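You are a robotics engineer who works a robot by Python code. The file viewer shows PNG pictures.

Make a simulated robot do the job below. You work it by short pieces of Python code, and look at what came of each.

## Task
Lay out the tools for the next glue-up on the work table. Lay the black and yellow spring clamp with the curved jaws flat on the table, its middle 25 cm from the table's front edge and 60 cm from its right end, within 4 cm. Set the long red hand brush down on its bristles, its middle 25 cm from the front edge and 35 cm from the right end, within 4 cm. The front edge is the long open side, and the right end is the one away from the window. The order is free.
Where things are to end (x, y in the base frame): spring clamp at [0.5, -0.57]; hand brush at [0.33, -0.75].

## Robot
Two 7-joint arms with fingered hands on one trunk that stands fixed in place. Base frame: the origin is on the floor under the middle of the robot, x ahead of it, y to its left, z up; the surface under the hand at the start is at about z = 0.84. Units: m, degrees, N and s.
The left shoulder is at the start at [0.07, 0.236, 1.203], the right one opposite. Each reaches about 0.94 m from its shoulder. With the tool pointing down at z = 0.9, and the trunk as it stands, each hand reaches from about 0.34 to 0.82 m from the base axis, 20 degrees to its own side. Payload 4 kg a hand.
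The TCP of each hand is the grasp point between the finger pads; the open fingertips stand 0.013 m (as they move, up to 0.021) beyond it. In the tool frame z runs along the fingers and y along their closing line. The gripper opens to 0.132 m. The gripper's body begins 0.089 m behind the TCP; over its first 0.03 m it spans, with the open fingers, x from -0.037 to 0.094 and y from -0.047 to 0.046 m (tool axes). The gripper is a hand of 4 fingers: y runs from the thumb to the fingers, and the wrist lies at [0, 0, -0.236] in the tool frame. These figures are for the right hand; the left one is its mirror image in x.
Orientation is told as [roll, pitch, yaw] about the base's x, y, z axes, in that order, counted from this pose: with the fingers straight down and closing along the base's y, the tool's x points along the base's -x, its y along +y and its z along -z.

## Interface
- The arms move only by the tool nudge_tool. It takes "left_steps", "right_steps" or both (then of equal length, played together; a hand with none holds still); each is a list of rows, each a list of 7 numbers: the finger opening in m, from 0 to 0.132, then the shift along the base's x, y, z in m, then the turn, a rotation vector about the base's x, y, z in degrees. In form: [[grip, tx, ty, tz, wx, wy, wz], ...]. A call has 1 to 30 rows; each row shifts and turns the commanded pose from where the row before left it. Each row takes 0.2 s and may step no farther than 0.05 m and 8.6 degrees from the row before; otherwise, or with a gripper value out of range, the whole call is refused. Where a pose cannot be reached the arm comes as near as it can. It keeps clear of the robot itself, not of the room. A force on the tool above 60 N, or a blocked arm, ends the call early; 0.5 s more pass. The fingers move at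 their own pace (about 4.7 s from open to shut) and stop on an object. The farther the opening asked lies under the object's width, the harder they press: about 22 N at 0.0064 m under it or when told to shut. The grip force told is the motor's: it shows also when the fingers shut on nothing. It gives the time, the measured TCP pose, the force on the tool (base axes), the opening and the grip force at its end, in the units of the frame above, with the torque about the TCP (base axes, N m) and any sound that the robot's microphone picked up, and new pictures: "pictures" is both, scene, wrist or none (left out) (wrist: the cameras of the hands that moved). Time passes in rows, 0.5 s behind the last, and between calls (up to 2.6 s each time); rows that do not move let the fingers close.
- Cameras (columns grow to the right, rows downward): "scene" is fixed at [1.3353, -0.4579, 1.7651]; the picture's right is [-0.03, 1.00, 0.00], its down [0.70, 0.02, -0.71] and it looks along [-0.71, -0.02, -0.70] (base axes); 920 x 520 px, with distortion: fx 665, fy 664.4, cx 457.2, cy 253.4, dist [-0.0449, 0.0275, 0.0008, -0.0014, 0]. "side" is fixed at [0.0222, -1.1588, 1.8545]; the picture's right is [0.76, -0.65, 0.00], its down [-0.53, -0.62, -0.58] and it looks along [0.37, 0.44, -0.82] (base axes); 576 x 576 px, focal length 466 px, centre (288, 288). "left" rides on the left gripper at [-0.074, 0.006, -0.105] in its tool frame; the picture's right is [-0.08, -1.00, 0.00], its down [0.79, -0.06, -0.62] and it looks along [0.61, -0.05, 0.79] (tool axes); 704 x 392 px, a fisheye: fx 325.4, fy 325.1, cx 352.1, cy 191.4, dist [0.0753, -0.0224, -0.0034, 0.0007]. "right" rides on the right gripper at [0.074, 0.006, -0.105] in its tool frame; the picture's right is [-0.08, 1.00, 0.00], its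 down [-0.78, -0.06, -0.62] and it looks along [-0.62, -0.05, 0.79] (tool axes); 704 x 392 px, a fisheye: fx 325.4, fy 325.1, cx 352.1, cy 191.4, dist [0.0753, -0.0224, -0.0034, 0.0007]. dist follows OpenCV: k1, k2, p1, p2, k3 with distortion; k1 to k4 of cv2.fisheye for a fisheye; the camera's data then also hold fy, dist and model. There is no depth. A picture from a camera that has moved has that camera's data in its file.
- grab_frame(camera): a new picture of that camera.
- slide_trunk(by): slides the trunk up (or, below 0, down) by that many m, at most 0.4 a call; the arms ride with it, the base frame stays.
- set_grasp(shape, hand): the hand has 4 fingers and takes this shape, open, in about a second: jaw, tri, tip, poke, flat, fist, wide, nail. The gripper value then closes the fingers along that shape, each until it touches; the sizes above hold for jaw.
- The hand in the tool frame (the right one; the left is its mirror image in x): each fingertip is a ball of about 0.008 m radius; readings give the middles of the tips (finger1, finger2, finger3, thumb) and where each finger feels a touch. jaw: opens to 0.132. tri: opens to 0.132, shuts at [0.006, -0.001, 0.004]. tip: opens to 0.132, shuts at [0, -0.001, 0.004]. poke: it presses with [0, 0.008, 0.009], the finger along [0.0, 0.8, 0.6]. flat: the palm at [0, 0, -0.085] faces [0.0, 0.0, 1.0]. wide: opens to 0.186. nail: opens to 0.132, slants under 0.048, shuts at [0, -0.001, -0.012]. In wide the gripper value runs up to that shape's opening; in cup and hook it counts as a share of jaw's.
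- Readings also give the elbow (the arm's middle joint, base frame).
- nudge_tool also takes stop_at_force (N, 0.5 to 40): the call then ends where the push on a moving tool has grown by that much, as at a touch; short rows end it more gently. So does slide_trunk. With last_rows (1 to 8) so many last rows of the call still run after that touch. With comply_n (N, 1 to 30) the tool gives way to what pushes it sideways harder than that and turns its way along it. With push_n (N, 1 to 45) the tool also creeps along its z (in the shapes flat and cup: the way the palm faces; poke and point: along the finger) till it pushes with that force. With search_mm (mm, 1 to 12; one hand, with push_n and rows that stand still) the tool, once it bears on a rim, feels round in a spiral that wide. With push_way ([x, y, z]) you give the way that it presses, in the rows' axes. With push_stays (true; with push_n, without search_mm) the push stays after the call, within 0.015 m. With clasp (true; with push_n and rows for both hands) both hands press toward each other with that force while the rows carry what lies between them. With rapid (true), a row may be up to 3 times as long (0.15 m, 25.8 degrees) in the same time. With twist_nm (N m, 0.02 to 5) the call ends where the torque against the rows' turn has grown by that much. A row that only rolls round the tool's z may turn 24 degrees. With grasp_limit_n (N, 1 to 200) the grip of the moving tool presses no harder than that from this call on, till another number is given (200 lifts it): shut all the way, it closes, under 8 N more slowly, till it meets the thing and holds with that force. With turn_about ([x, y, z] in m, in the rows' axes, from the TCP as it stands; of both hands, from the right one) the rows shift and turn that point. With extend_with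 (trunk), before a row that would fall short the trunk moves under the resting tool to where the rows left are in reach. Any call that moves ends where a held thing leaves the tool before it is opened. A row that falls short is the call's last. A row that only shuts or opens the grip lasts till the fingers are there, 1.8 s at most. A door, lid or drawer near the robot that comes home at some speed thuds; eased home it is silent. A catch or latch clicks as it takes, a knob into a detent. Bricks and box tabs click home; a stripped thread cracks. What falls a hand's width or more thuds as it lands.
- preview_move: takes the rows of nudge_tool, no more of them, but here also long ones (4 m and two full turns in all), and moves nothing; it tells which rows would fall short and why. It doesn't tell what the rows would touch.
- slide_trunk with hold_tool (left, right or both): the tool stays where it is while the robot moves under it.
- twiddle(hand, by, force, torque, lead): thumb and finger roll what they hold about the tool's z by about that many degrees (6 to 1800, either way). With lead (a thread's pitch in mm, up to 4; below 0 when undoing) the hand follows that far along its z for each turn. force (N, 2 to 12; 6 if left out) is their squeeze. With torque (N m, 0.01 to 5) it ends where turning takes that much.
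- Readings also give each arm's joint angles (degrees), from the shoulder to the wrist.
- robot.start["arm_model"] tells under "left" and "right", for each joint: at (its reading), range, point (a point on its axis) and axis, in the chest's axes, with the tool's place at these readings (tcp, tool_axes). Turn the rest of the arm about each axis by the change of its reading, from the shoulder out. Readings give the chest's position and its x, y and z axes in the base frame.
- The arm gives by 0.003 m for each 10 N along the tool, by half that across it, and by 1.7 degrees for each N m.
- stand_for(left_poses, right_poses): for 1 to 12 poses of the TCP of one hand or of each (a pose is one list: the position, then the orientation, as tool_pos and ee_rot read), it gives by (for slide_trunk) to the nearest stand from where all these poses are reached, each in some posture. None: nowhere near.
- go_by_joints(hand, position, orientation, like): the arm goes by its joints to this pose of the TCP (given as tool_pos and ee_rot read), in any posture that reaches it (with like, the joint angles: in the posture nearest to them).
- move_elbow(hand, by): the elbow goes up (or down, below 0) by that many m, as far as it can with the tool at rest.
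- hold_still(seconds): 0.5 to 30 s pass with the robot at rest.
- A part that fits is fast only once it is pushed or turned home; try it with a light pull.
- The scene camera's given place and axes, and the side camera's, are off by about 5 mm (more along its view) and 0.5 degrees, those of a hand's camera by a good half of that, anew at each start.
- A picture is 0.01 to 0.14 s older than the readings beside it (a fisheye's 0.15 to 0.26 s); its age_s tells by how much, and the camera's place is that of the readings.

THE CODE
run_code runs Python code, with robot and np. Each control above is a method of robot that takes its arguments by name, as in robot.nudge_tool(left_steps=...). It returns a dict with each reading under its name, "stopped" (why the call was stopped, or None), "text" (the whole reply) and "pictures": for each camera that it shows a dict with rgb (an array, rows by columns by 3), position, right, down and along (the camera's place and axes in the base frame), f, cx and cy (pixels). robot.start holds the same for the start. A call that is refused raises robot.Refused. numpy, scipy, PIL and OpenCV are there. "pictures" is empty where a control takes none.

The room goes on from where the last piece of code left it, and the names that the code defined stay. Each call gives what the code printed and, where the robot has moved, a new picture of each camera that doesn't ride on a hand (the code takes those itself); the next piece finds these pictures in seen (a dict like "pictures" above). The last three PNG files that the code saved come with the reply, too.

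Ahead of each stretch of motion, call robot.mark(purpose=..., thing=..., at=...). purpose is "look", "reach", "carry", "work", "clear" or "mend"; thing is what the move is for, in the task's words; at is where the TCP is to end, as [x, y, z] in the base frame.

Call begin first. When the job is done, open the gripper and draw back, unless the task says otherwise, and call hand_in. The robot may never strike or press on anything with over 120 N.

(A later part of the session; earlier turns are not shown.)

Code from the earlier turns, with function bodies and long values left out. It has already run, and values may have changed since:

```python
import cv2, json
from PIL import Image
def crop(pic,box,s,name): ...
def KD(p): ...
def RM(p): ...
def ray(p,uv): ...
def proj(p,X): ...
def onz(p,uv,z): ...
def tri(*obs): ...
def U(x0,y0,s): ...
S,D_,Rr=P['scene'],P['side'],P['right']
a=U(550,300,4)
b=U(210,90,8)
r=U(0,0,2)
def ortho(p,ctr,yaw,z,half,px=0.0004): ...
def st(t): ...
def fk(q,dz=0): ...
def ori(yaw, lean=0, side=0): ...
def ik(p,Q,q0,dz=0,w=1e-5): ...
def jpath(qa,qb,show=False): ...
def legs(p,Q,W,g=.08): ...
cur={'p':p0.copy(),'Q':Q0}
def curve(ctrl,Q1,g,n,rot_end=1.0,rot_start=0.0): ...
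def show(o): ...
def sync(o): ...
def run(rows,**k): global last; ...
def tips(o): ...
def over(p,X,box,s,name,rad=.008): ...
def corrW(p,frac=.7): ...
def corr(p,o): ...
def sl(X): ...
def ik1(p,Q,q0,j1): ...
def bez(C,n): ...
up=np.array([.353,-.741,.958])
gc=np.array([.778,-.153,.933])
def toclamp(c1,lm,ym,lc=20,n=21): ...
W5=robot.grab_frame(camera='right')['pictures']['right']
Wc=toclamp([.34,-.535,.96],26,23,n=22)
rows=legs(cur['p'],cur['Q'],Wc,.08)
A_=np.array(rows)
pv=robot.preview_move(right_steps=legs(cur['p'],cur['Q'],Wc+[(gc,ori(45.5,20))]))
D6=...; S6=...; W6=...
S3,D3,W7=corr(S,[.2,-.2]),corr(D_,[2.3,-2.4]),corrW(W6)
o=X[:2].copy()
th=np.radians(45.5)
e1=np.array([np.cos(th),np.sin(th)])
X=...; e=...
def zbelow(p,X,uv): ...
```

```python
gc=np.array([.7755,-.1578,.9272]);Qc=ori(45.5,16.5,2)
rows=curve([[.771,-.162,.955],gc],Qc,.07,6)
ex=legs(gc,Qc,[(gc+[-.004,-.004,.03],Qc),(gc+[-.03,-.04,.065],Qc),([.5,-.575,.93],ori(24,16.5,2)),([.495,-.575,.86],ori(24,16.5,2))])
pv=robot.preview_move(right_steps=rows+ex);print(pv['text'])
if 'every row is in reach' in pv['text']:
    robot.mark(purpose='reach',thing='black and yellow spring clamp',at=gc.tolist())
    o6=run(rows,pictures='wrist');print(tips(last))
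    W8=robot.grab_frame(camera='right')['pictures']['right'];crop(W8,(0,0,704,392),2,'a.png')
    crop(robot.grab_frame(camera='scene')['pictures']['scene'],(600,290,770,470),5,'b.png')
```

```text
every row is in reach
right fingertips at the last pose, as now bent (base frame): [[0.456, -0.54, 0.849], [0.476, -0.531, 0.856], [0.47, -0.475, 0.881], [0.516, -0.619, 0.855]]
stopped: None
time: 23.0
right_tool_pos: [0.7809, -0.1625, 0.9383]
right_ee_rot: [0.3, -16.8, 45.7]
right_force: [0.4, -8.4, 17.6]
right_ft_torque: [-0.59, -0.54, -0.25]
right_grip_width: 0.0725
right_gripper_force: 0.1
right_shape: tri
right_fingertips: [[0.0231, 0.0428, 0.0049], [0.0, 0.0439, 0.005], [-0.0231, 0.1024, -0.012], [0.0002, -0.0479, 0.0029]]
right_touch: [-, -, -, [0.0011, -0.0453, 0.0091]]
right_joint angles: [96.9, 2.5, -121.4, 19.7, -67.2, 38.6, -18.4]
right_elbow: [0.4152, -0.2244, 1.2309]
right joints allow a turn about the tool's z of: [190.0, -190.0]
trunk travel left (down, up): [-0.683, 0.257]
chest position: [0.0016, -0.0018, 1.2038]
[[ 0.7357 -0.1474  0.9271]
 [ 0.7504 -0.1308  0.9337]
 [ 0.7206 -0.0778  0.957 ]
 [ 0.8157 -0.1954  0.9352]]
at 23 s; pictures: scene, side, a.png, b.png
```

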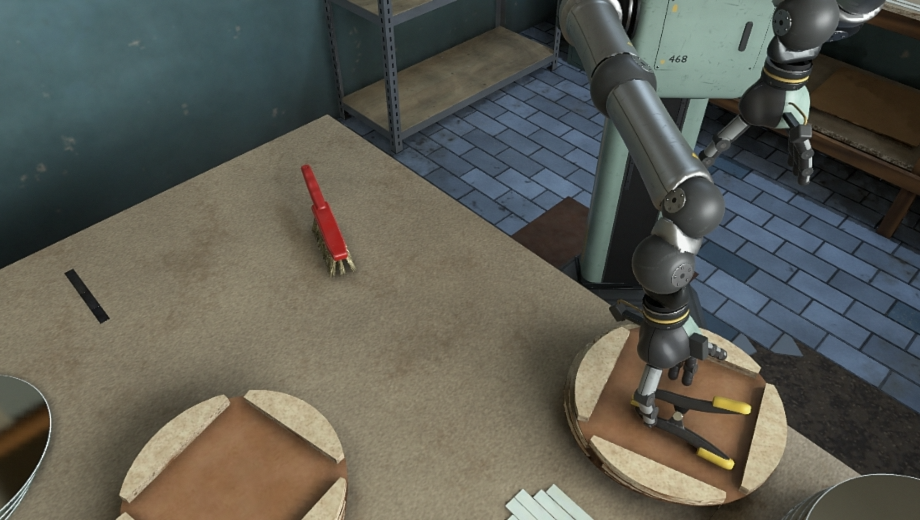

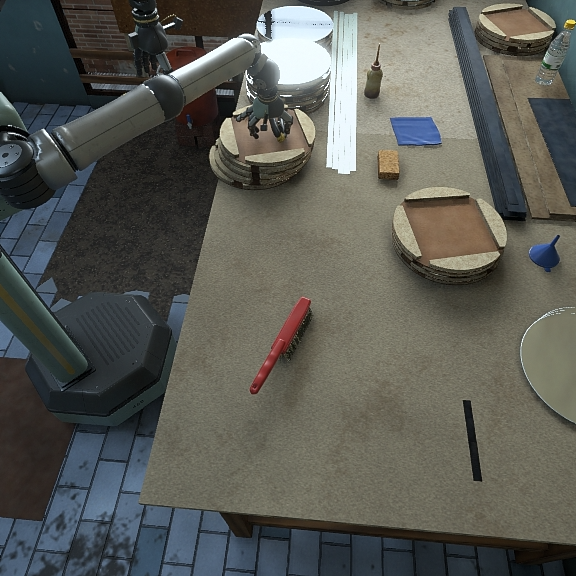

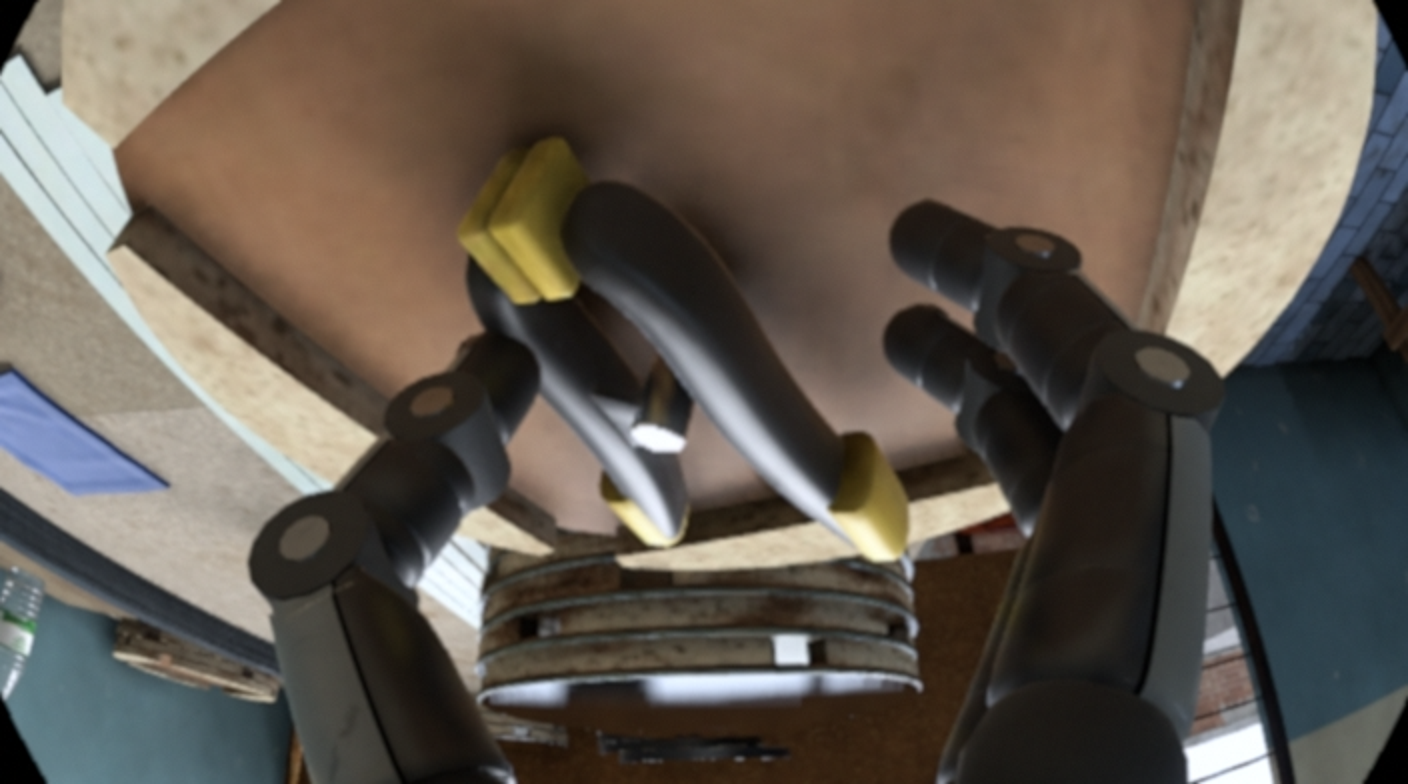

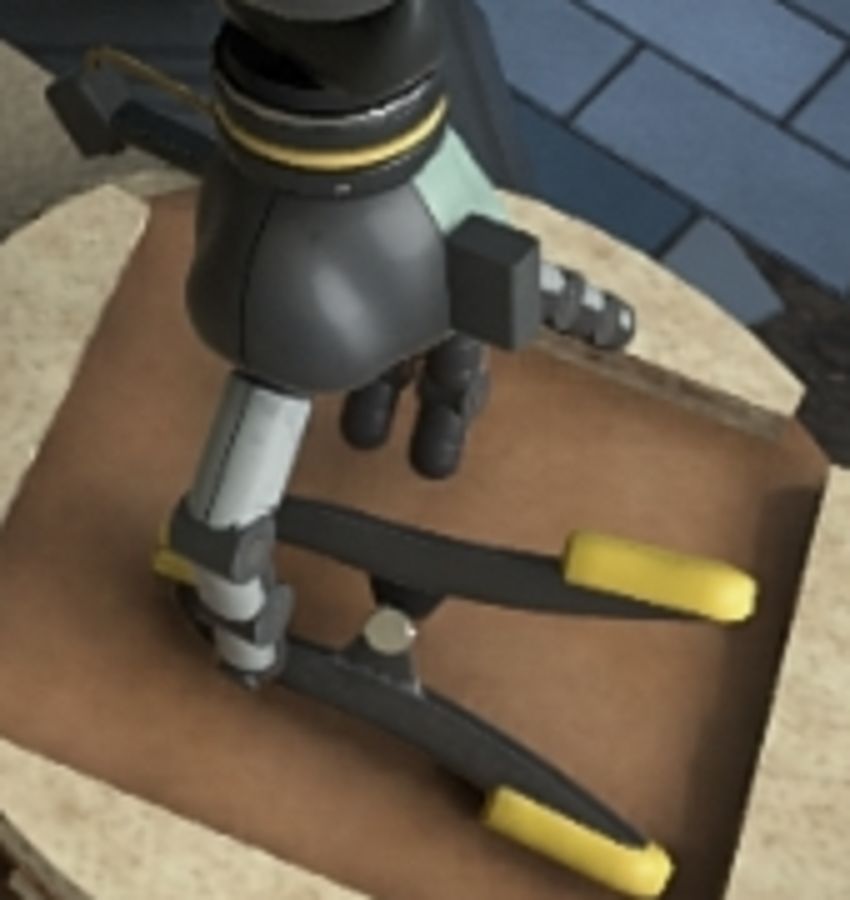

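```python
upc=cur['p']+[0,-.002,.031]
rows=curve([upc],Qc,.08,9)
for r_ in rows[:4]: r_[0]=.07
pv=robot.preview_move(right_steps=rows);print(pv['text'])
if 'every row is in reach' in pv['text']:
    robot.mark(purpose='mend',thing='black and yellow spring clamp',at=upc.tolist())
    o7=run(rows,pictures='wrist');print(tips(last))
    W8=robot.grab_frame(camera='right')['pictures']['right'];crop(W8,(0,0,704,392),2,'a.png')
    S8=robot.grab_frame(camera='scene')['pictures']['scene'];crop(S8,(600,310,770,490),5,'b.png')
```

```text
every row is in reach
right fingertips at the last pose, as now bent (base frame): [[0.73, -0.145, 0.947], [0.745, -0.128, 0.954], [0.715, -0.075, 0.979], [0.814, -0.195, 0.953]]
stopped: None
time: 26.1
right_tool_pos: [0.7753, -0.1598, 0.9583]
right_ee_rot: [2.1, -16.6, 45.6]
right_force: [0.5, 0.6, 0.1]
right_ft_torque: [0.0, 0.0, 0.01]
right_grip_width: 0.0781
right_gripper_force: 0.2
right_shape: tri
right_fingertips: [[0.023, 0.0476, 0.0058], [0.0001, 0.0472, 0.0052], [-0.0231, 0.1024, -0.012], [0.0002, -0.0482, 0.0035]]
right_joint angles: [99.5, 3.2, -122.8, 21.8, -68.7, 41.9, -18.0]
right_elbow: [0.417, -0.2281, 1.2453]
right joints allow a turn about the tool's z of: [190.0, -190.0]
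trunk travel left (down, up): [-0.683, 0.257]
chest position: [0.0063, -0.0019, 1.2048]
[[ 0.7266 -0.1413  0.9478]
 [ 0.7421 -0.126   0.9549]
 [ 0.7148 -0.0759  0.98  ]
 [ 0.8105 -0.1925  0.9532]]
at 26 s; pictures: scene, side, a.png, b.png
```

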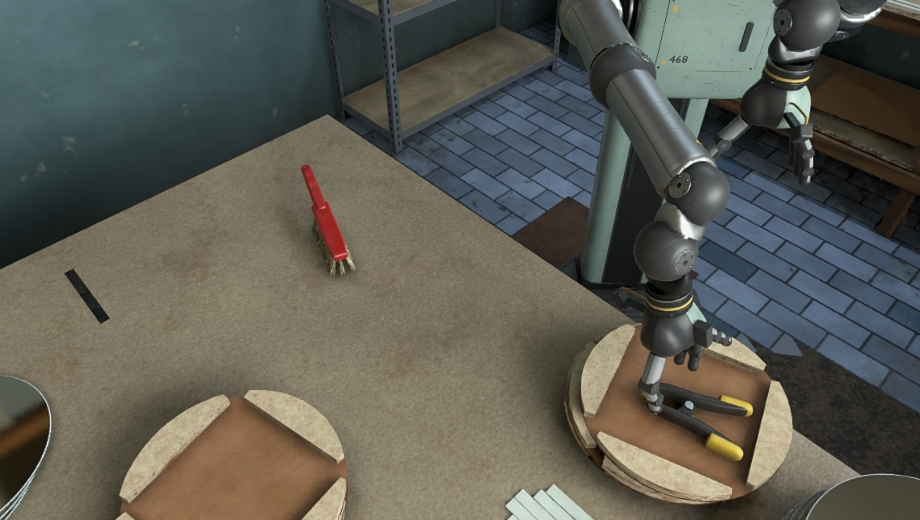

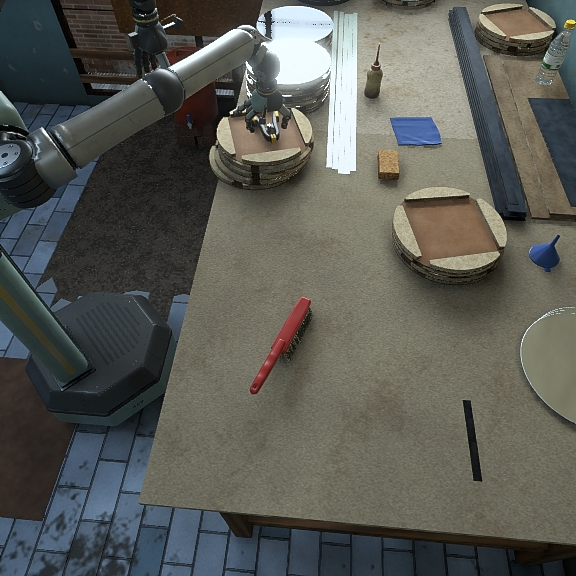

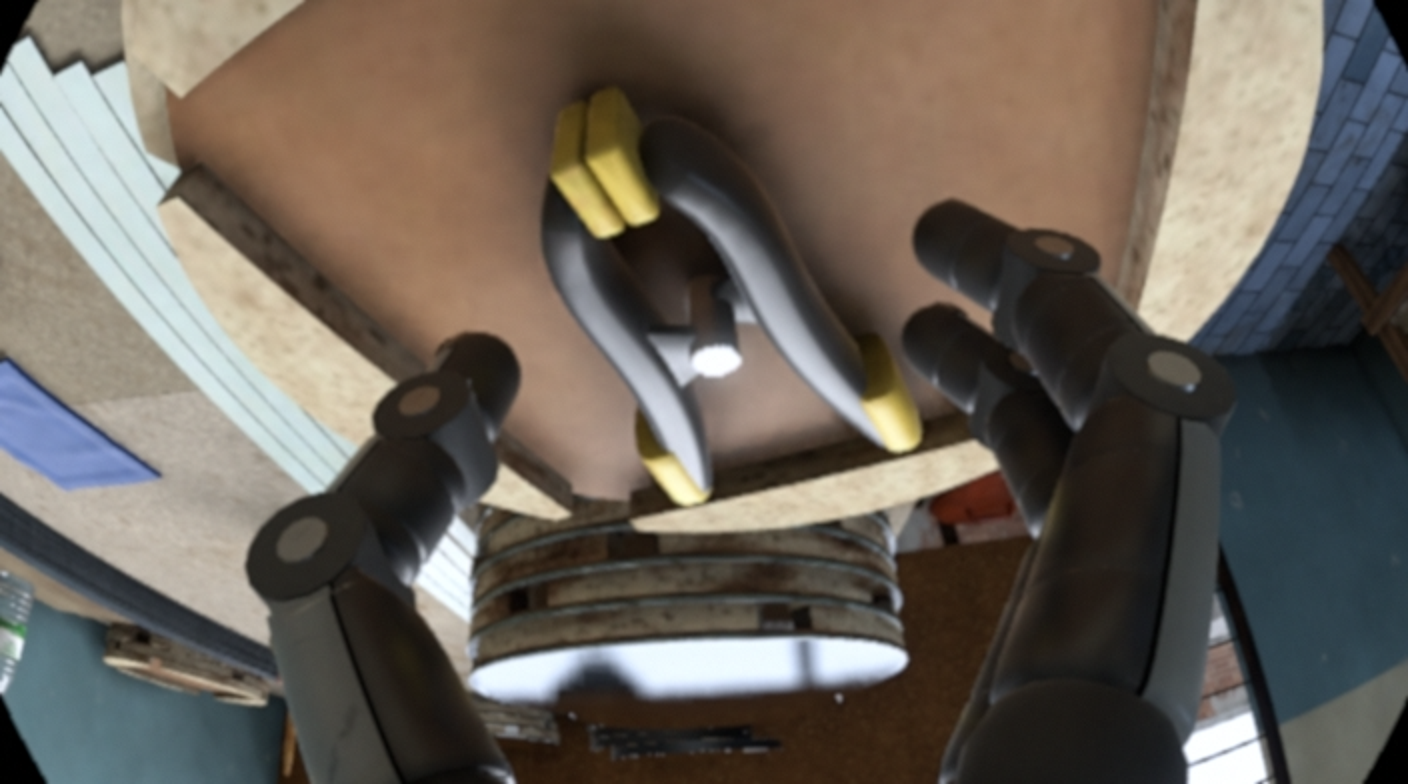

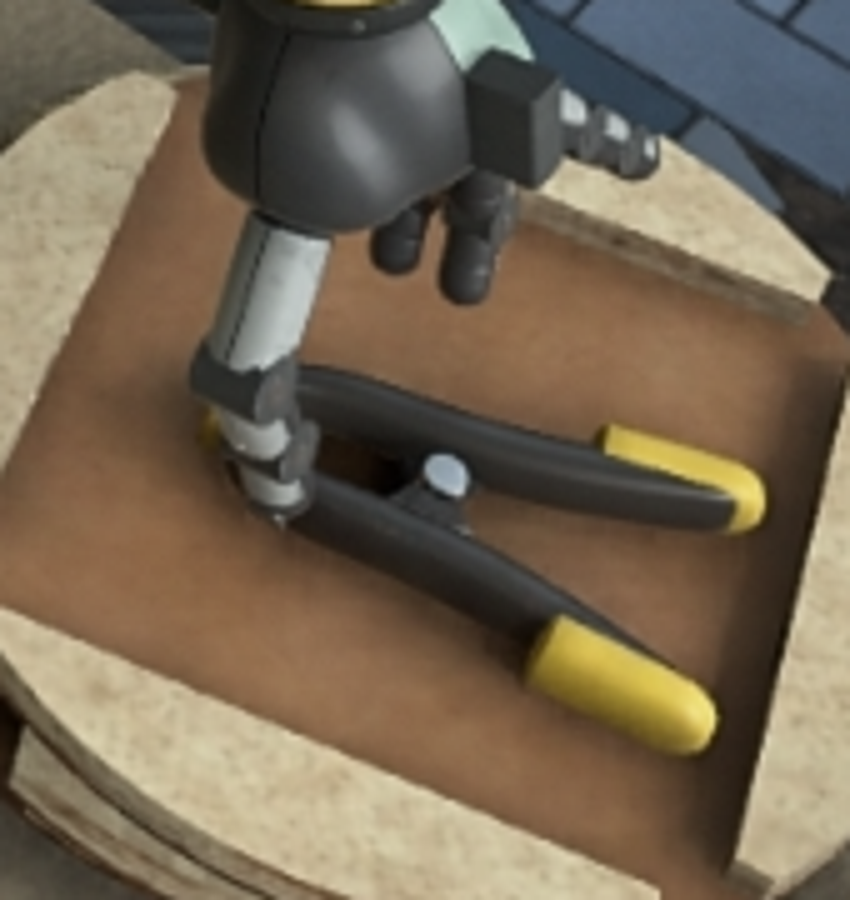

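```python
S9,W9=corr(S8,[.2,-.2]),corrW(W8);a2=U(600,310,5)
X,e=tri((S9,a2(446,474)),(W9,r(716,358)));print('pivot',X,e);piv=X
h1=tri((S9,a2(755,492)),(W9,r(903,446)));h2=tri((S9,a2(703,714)),(W9,r(692,498)));print(h1,h2)
jw=onz(W9,r(626,226),.932);print('jaw',jw)
v=(h1[0]+h2[0])/2-jw;print(np.degrees(np.arctan2(v[1],v[0])));v=h1[0]-h2[0];print(np.degrees(np.arctan2(v[1],v[0]))-90)
print('seg',onz(W9,r(182,99),.922),onz(W9,r(178,197),.922),tri((S9,a2(736,860)),(W9,r(632,519))),onz(S9,a2(178,92),.922),onz(S3,a(316,120),.922))
o=piv[:2].copy()
Image.fromarray(np.hstack([ortho(W9,o,67,.925,.13),ortho(S9,o,67,.925,.13)])).save('a.png')
D8=robot.grab_frame(camera='side')['pictures']['side']
Image.fromarray(np.hstack([cv2.resize(p['rgb'][310:515,555:805],None,fx=3,fy=3,interpolation=cv2.INTER_CUBIC) for p in (S6,S8)])).save('b.png')
Image.fromarray(np.hstack([cv2.resize(p['rgb'][90:200,200:325],None,fx=6,fy=6,interpolation=cv2.INTER_CUBIC) for p in (D6,D8)])).save('c.png')
qn=np.array(last['right_joint angles']);off=np.array(last['right_tool_pos'])-fk(qn)[0];print(off)
for yaw in (60,67):
  for le,si in ((16.5,2),(20,0),(25,0),(30,0),(20,-5),(25,-5),(20,-10),(35,0)):
    q,e=ik(np.r_[piv[:2],.928]-off-[.003,.006,0],ori(yaw,le,si),qn);print(yaw,le,si,q.round(),round(e,4))
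```

```text
pivot [ 0.7962 -0.14    0.9327] [0.0012, 0.0012]
(array([ 0.7971, -0.0483,  0.927 ]), [0.0019, 0.0019]) (array([ 0.8695, -0.0834,  0.9277]), [0.0023, 0.0023])
jaw [ 0.7757 -0.185   0.932 ]
64.18710668168136
64.06709853468101
seg [ 0.8076 -0.2784  0.922 ] [ 0.8361 -0.2743  0.922 ] (array([ 0.9091, -0.0829,  0.9216]), [0.002, 0.002]) [ 0.6459 -0.192   0.922 ] [ 0.6497 -0.2033  0.922 ]
[ 0.0043 -0.0009 -0.003 ]
60 16.5 2 [  97.   -0. -145.   21.  -43.   61.   -9.] 0.0055
60 20 0 [  96.    1. -137.   20.  -50.   55.  -17.] 0.0
60 25 0 [  95.    6. -120.   21.  -59.   44.  -29.] 0.0
60 30 0 [  91.    1. -109.    4.  -67.   43.  -45.] 0.0
60 20 -5 [  97.    7. -118.   30.  -60.   33.  -25.] 0.0
60 25 -5 [  97.   15. -110.   40.  -57.   26.  -24.] 0.0
60 20 -10 [ 100.   14. -116.   45.  -56.   22.  -17.] 0.0
60 35 0 [ 89.   5. -80.   4. -73.  21. -60.] 0.0001
67 16.5 2 [  97.    0. -145.   21.  -43.   62.  -16.] 0.0103
67 20 0 [  96.    1. -144.   19.  -41.   63.  -15.] 0.0
67 25 0 [  96.    4. -133.   21.  -48.   57.  -25.] 0.0
67 30 0 [  94.    8. -120.   21.  -54.   50.  -34.] 0.0
67 20 -5 [  97.    4. -125.   24.  -58.   43.  -31.] 0.0
67 25 -5 [  96.   11. -112.   31.  -59.   34.  -34.] 0.0
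67 20 -10 [  99.   13. -117.   42.  -55.   27.  -25.] 0.0
67 35 0 [  92.   10. -108.   19.  -60.   45.  -44.] 0.0
at 26 s; pictures: a.png, b.png, c.png
```

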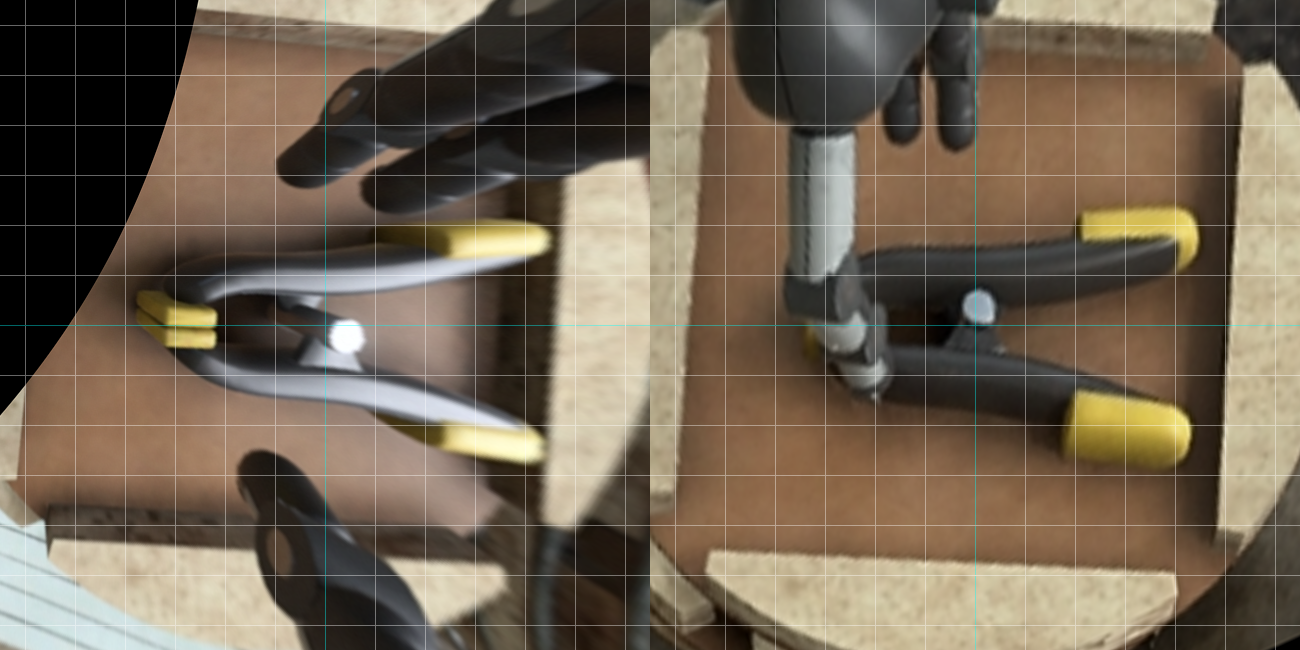

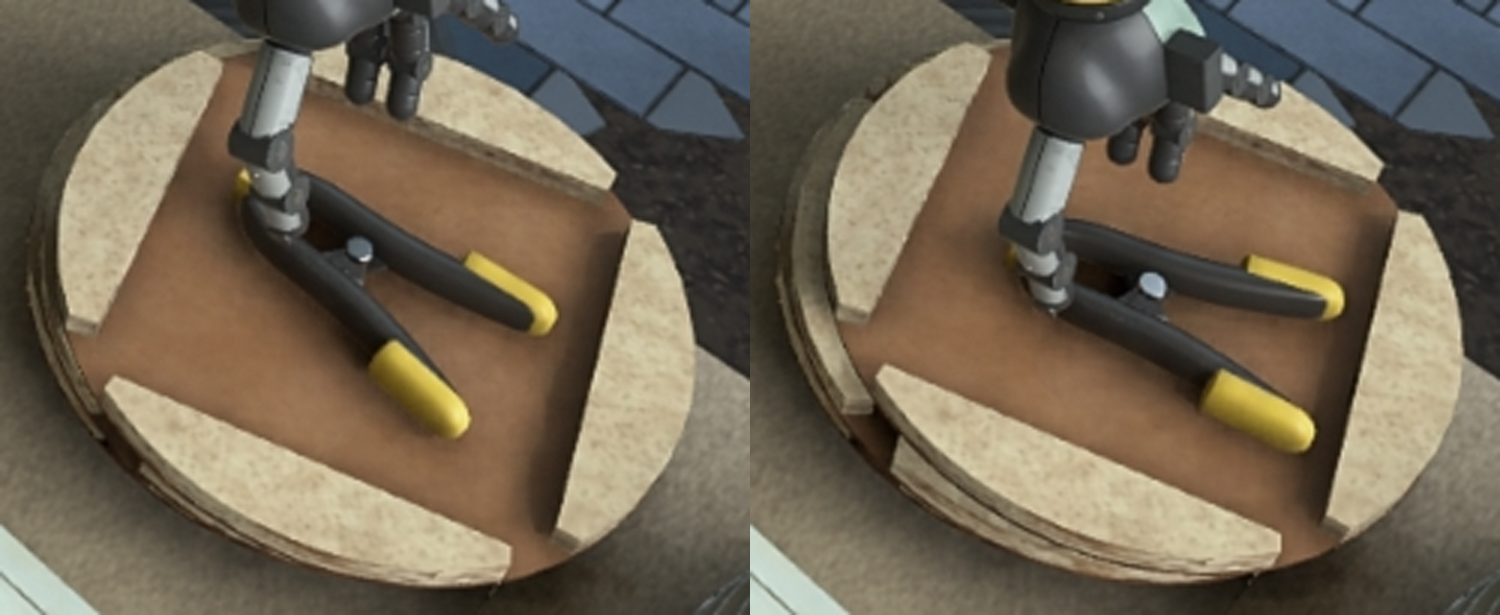

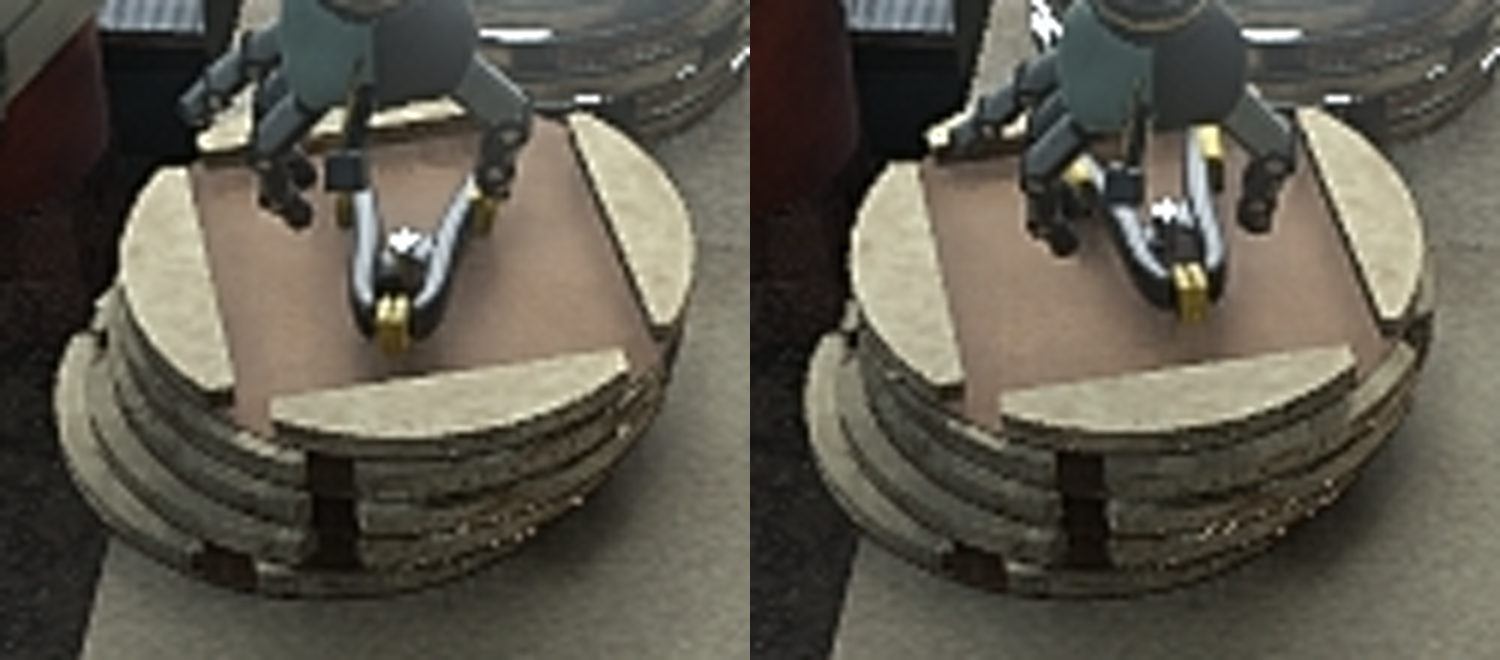

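```python
th=np.radians(64.2);e1=np.array([np.cos(th),np.sin(th)]);e2=np.array([-e1[1],e1[0]])
for s_ in (-.008,-.015):
  for yaw,le,si in ((62,18,1),(58,18,1),(58,19,0),(55,18,1),(55,20,0),(52,19,0)):
    g=np.r_[piv[:2]+s_*e1,.9275];Q=ori(yaw,le,si)
    rows=curve([g+[-.002,-.003,.028]],Q,.09,10)+[[.09,.002/4,.003/4,-.007,0,0,0]]*4+[[.09,-.002,-.003,.02,0,0,0]]*2
    print(s_,yaw,le,si,ik(g-off,Q,qn)[0].round(),st(robot.preview_move(right_steps=rows)['text'])[:170])
```

```text
-0.008 62 18 1 [  97.    0. -145.   21.  -42.   62.  -11.] every row is in reach
-0.008 58 18 1 [  96.   -0. -143.   19.  -46.   60.  -10.] every row is in reach
-0.008 58 19 0 [  97.    1. -137.   20.  -51.   55.  -15.] every row is in reach
-0.008 55 18 1 [  96.   -0. -140.   19.  -49.   57.  -10.] every row is in reach
-0.008 55 20 0 [  96.    2. -130.   20.  -56.   48.  -18.] every row is in reach
-0.008 52 19 0 [  96.    1. -130.   19.  -58.   48.  -17.] every row is in reach
-0.015 62 18 1 [  96.    0. -145.   19.  -44.   62.  -13.] every row is in reach
-0.015 58 18 1 [  97.    1. -141.   20.  -49.   58.  -13.] every row is in reach
-0.015 58 19 0 [  97.    2. -134.   21.  -54.   52.  -19.] every row is in reach
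-0.015 55 18 1 [  97.    1. -138.   20.  -52.   55.  -14.] every row is in reach
-0.015 55 20 0 [  96.    3. -126.   21.  -59.   46.  -21.] every row is in reach
-0.015 52 19 0 [  96.    3. -126.   21.  -60.   44.  -19.] every row is in reach
at 26 s; pictures: scene, side
```

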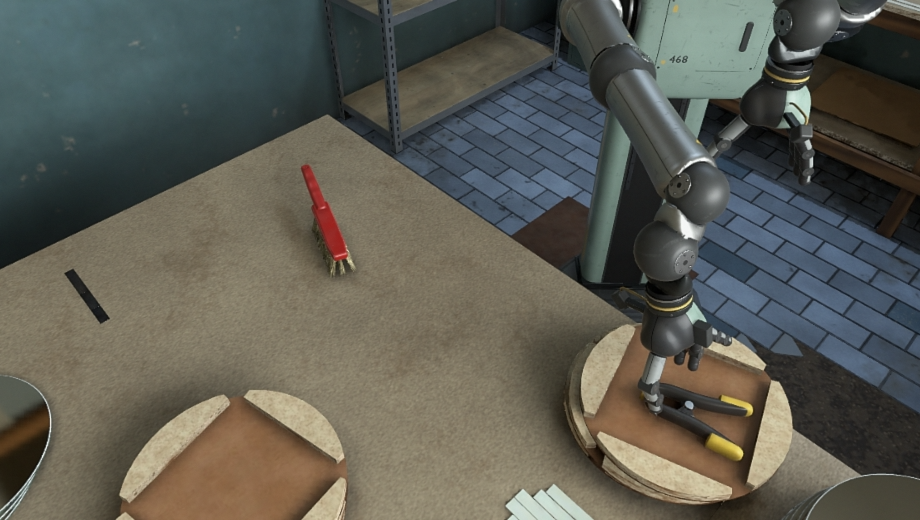

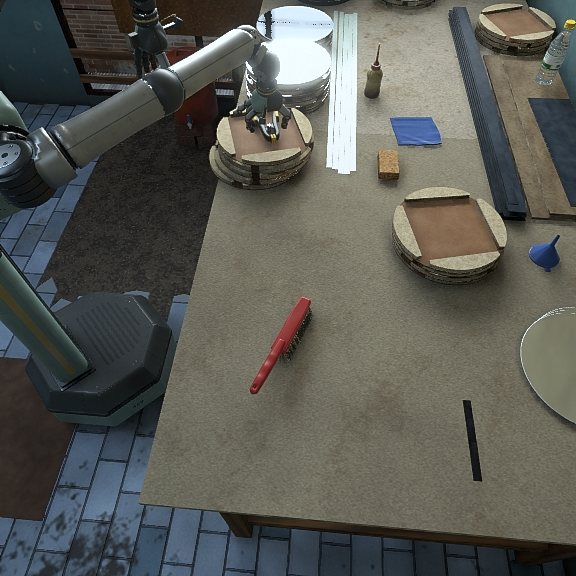

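```python
gc=np.r_[piv[:2]-.012*e1,.9275];Qc=ori(59,18.5,.5)
rows=curve([gc+[-.001,-.002,.023]],Qc,.09,10)
pv=robot.preview_move(right_steps=rows);print(pv['text'])
if 'every row is in reach' in pv['text']:
    robot.mark(purpose='mend',thing='black and yellow spring clamp',at=gc.tolist())
    o8=run(rows,stop_at_force=4,pictures='wrist');T=tips(last);print([sl(x) for x in T])
    W10=robot.grab_frame(camera='right')['pictures']['right'];crop(W10,(0,0,704,392),2,'a.png')
    S10=robot.grab_frame(camera='scene')['pictures']['scene'];crop(S10,(600,310,770,490),5,'b.png')
```

```text
every row is in reach
right fingertips at the last pose, as now bent (base frame): [[0.738, -0.145, 0.938], [0.75, -0.127, 0.945], [0.711, -0.085, 0.969], [0.833, -0.177, 0.946]]
stopped: None
time: 28.6
right_tool_pos: [0.7887, -0.153, 0.9498]
right_ee_rot: [0.4, -18.6, 59.2]
right_force: [-0.3, -1.1, 0.1]
right_ft_torque: [0.03, 0.02, 0.02]
right_grip_width: 0.086
right_gripper_force: 0.1
right_shape: tri
right_fingertips: [[0.0234, 0.0523, 0.0048], [0.0004, 0.0526, 0.0062], [-0.0231, 0.1024, -0.012], [0.0005, -0.0533, 0.0046]]
right_joint angles: [98.9, 1.3, -138.4, 21.0, -52.8, 57.2, -17.3]
right_elbow: [0.4171, -0.2241, 1.2339]
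right joints allow a turn about the tool's z of: [190.0, -170.0]
trunk travel left (down, up): [-0.683, 0.257]
chest position: [0.0063, -0.0018, 1.2048]
[(array([ 0.7331, -0.144 ,  0.9381]), np.float64(-0.0311), np.float64(0.055)), (array([ 0.7442, -0.1248,  0.9441]), np.float64(-0.0089), np.float64(0.0534)), (array([ 0.71  , -0.0853,  0.9692]), np.float64(0.0117), np.float64(0.1014)), (array([ 0.835 , -0.1793,  0.9449]), np.float64(-0.0185), np.float64(-0.0521))]
at 29 s; pictures: scene, side, a.png, b.png
```

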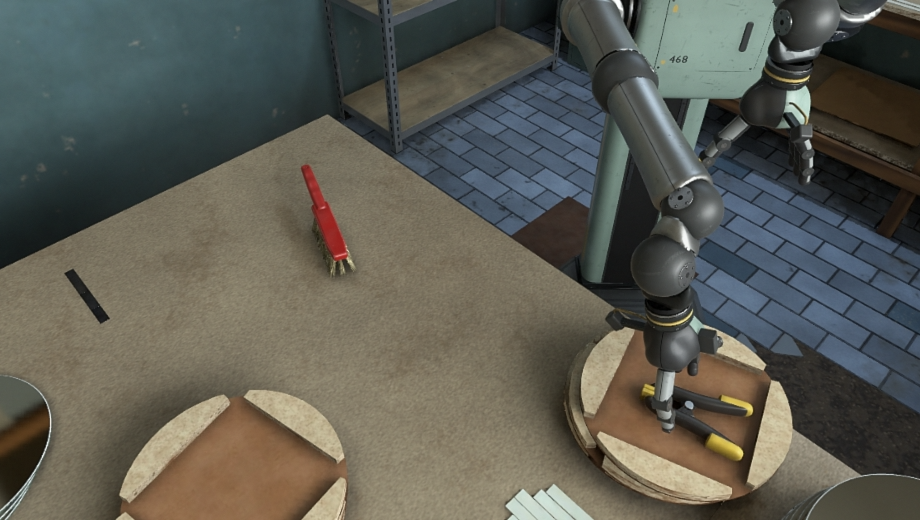

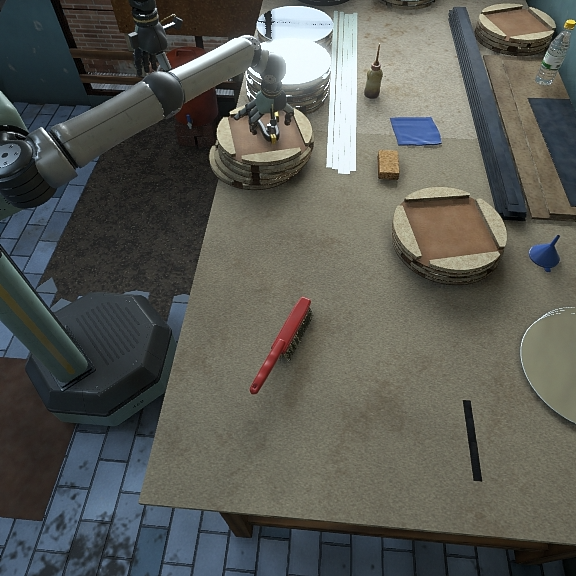

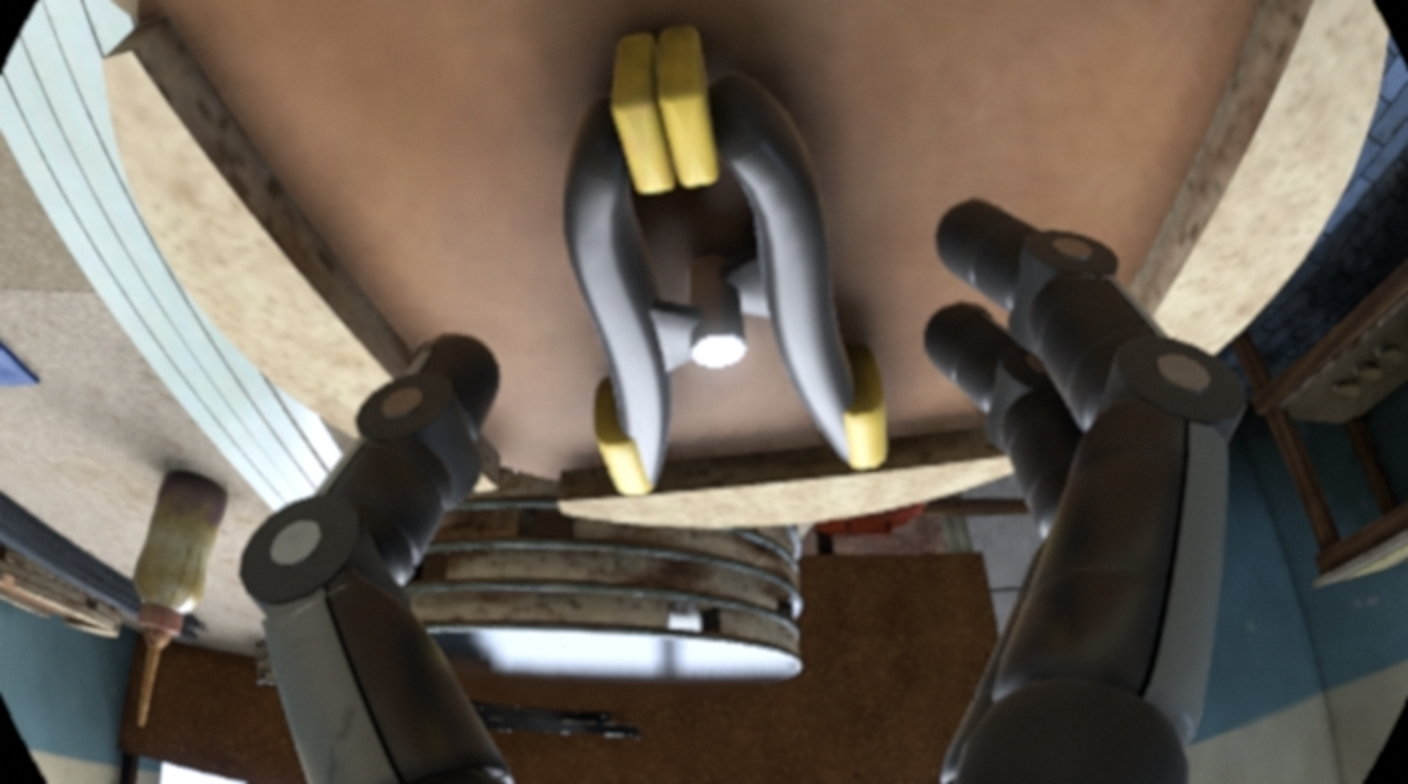

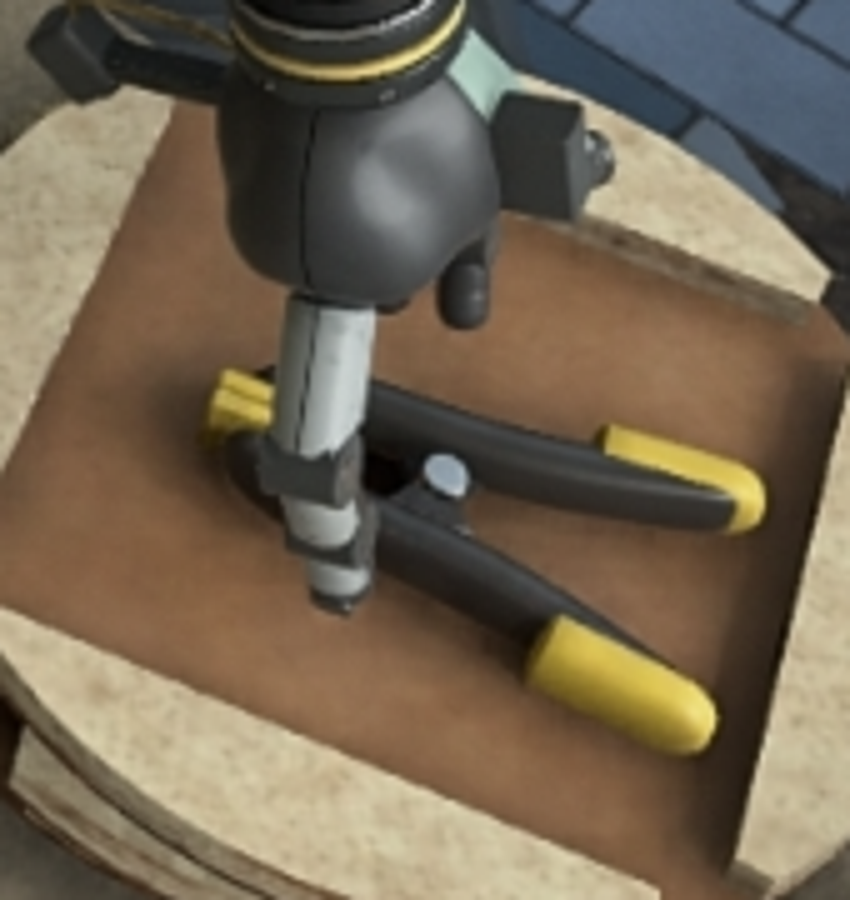

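```python
robot.mark(purpose='reach',thing='black and yellow spring clamp',at=gc.tolist())
rows=curve([gc+[0,0,.0008]],Qc,.076,7)
o9=run(rows,stop_at_force=3,pictures='wrist');print([sl(x) for x in tips(last)])
crop(robot.grab_frame(camera='right')['pictures']['right'],(0,0,704,392),2,'c.png')
if not o9['stopped'] and 'right_touch' not in o9['text']:
    o10=run([[0,0,0,0,0,0,0]],grasp_limit_n=14,pictures='wrist');print([sl(x) for x in tips(last)])
W11=robot.grab_frame(camera='right')['pictures']['right'];crop(W11,(0,0,704,392),2,'a.png')
S11=robot.grab_frame(camera='scene')['pictures']['scene'];crop(S11,(600,310,770,490),5,'b.png')
```

```text
stopped: stopped in row 7 (right hand): the force on the tool changed by as much as was asked; the commanded pose now lies on the row's line, as far along as the tool got
time: 30.8
right_tool_pos: [0.7892, -0.1498, 0.9309]
right_ee_rot: [0.7, -18.4, 59.2]
right_force: [0.8, -0.3, 1.3]
right_ft_torque: [-0.01, 0.04, 0.0]
right_grip_width: 0.0771
right_gripper_force: 0.1
right_shape: tri
right_fingertips: [[0.0225, 0.0465, 0.0057], [0.0001, 0.0458, 0.0051], [-0.0231, 0.1024, -0.012], [-0.001, -0.0476, 0.0038]]
right_touch: [[0.0279, 0.0476, 0.0144], -, -, -]
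right_joint angles: [97.1, 1.1, -138.5, 20.5, -50.8, 56.5, -16.2]
right_elbow: [0.4166, -0.2221, 1.221]
right joints allow a turn about the tool's z of: [190.0, -170.0]
trunk travel left (down, up): [-0.683, 0.257]
chest position: [0.0063, -0.0018, 1.2048]
stopped in row 7 (right hand): the force on the tool changed by as much as was asked; the commanded pose now lies on the row's line, as far along as the tool got
[(array([ 0.7391, -0.1429,  0.9189]), np.float64(-0.0275), np.float64(0.0501)), (array([ 0.7505, -0.1252,  0.9266]), np.float64(-0.0065), np.float64(0.0476)), (array([ 0.7105, -0.0822,  0.9508]), np.float64(0.0147), np.float64(0.1023)), (array([ 0.8312, -0.1721,  0.9271]), np.float64(-0.0137), np.float64(-0.0456))]
at 31 s; pictures: scene, side, c.png, a.png, b.png
```

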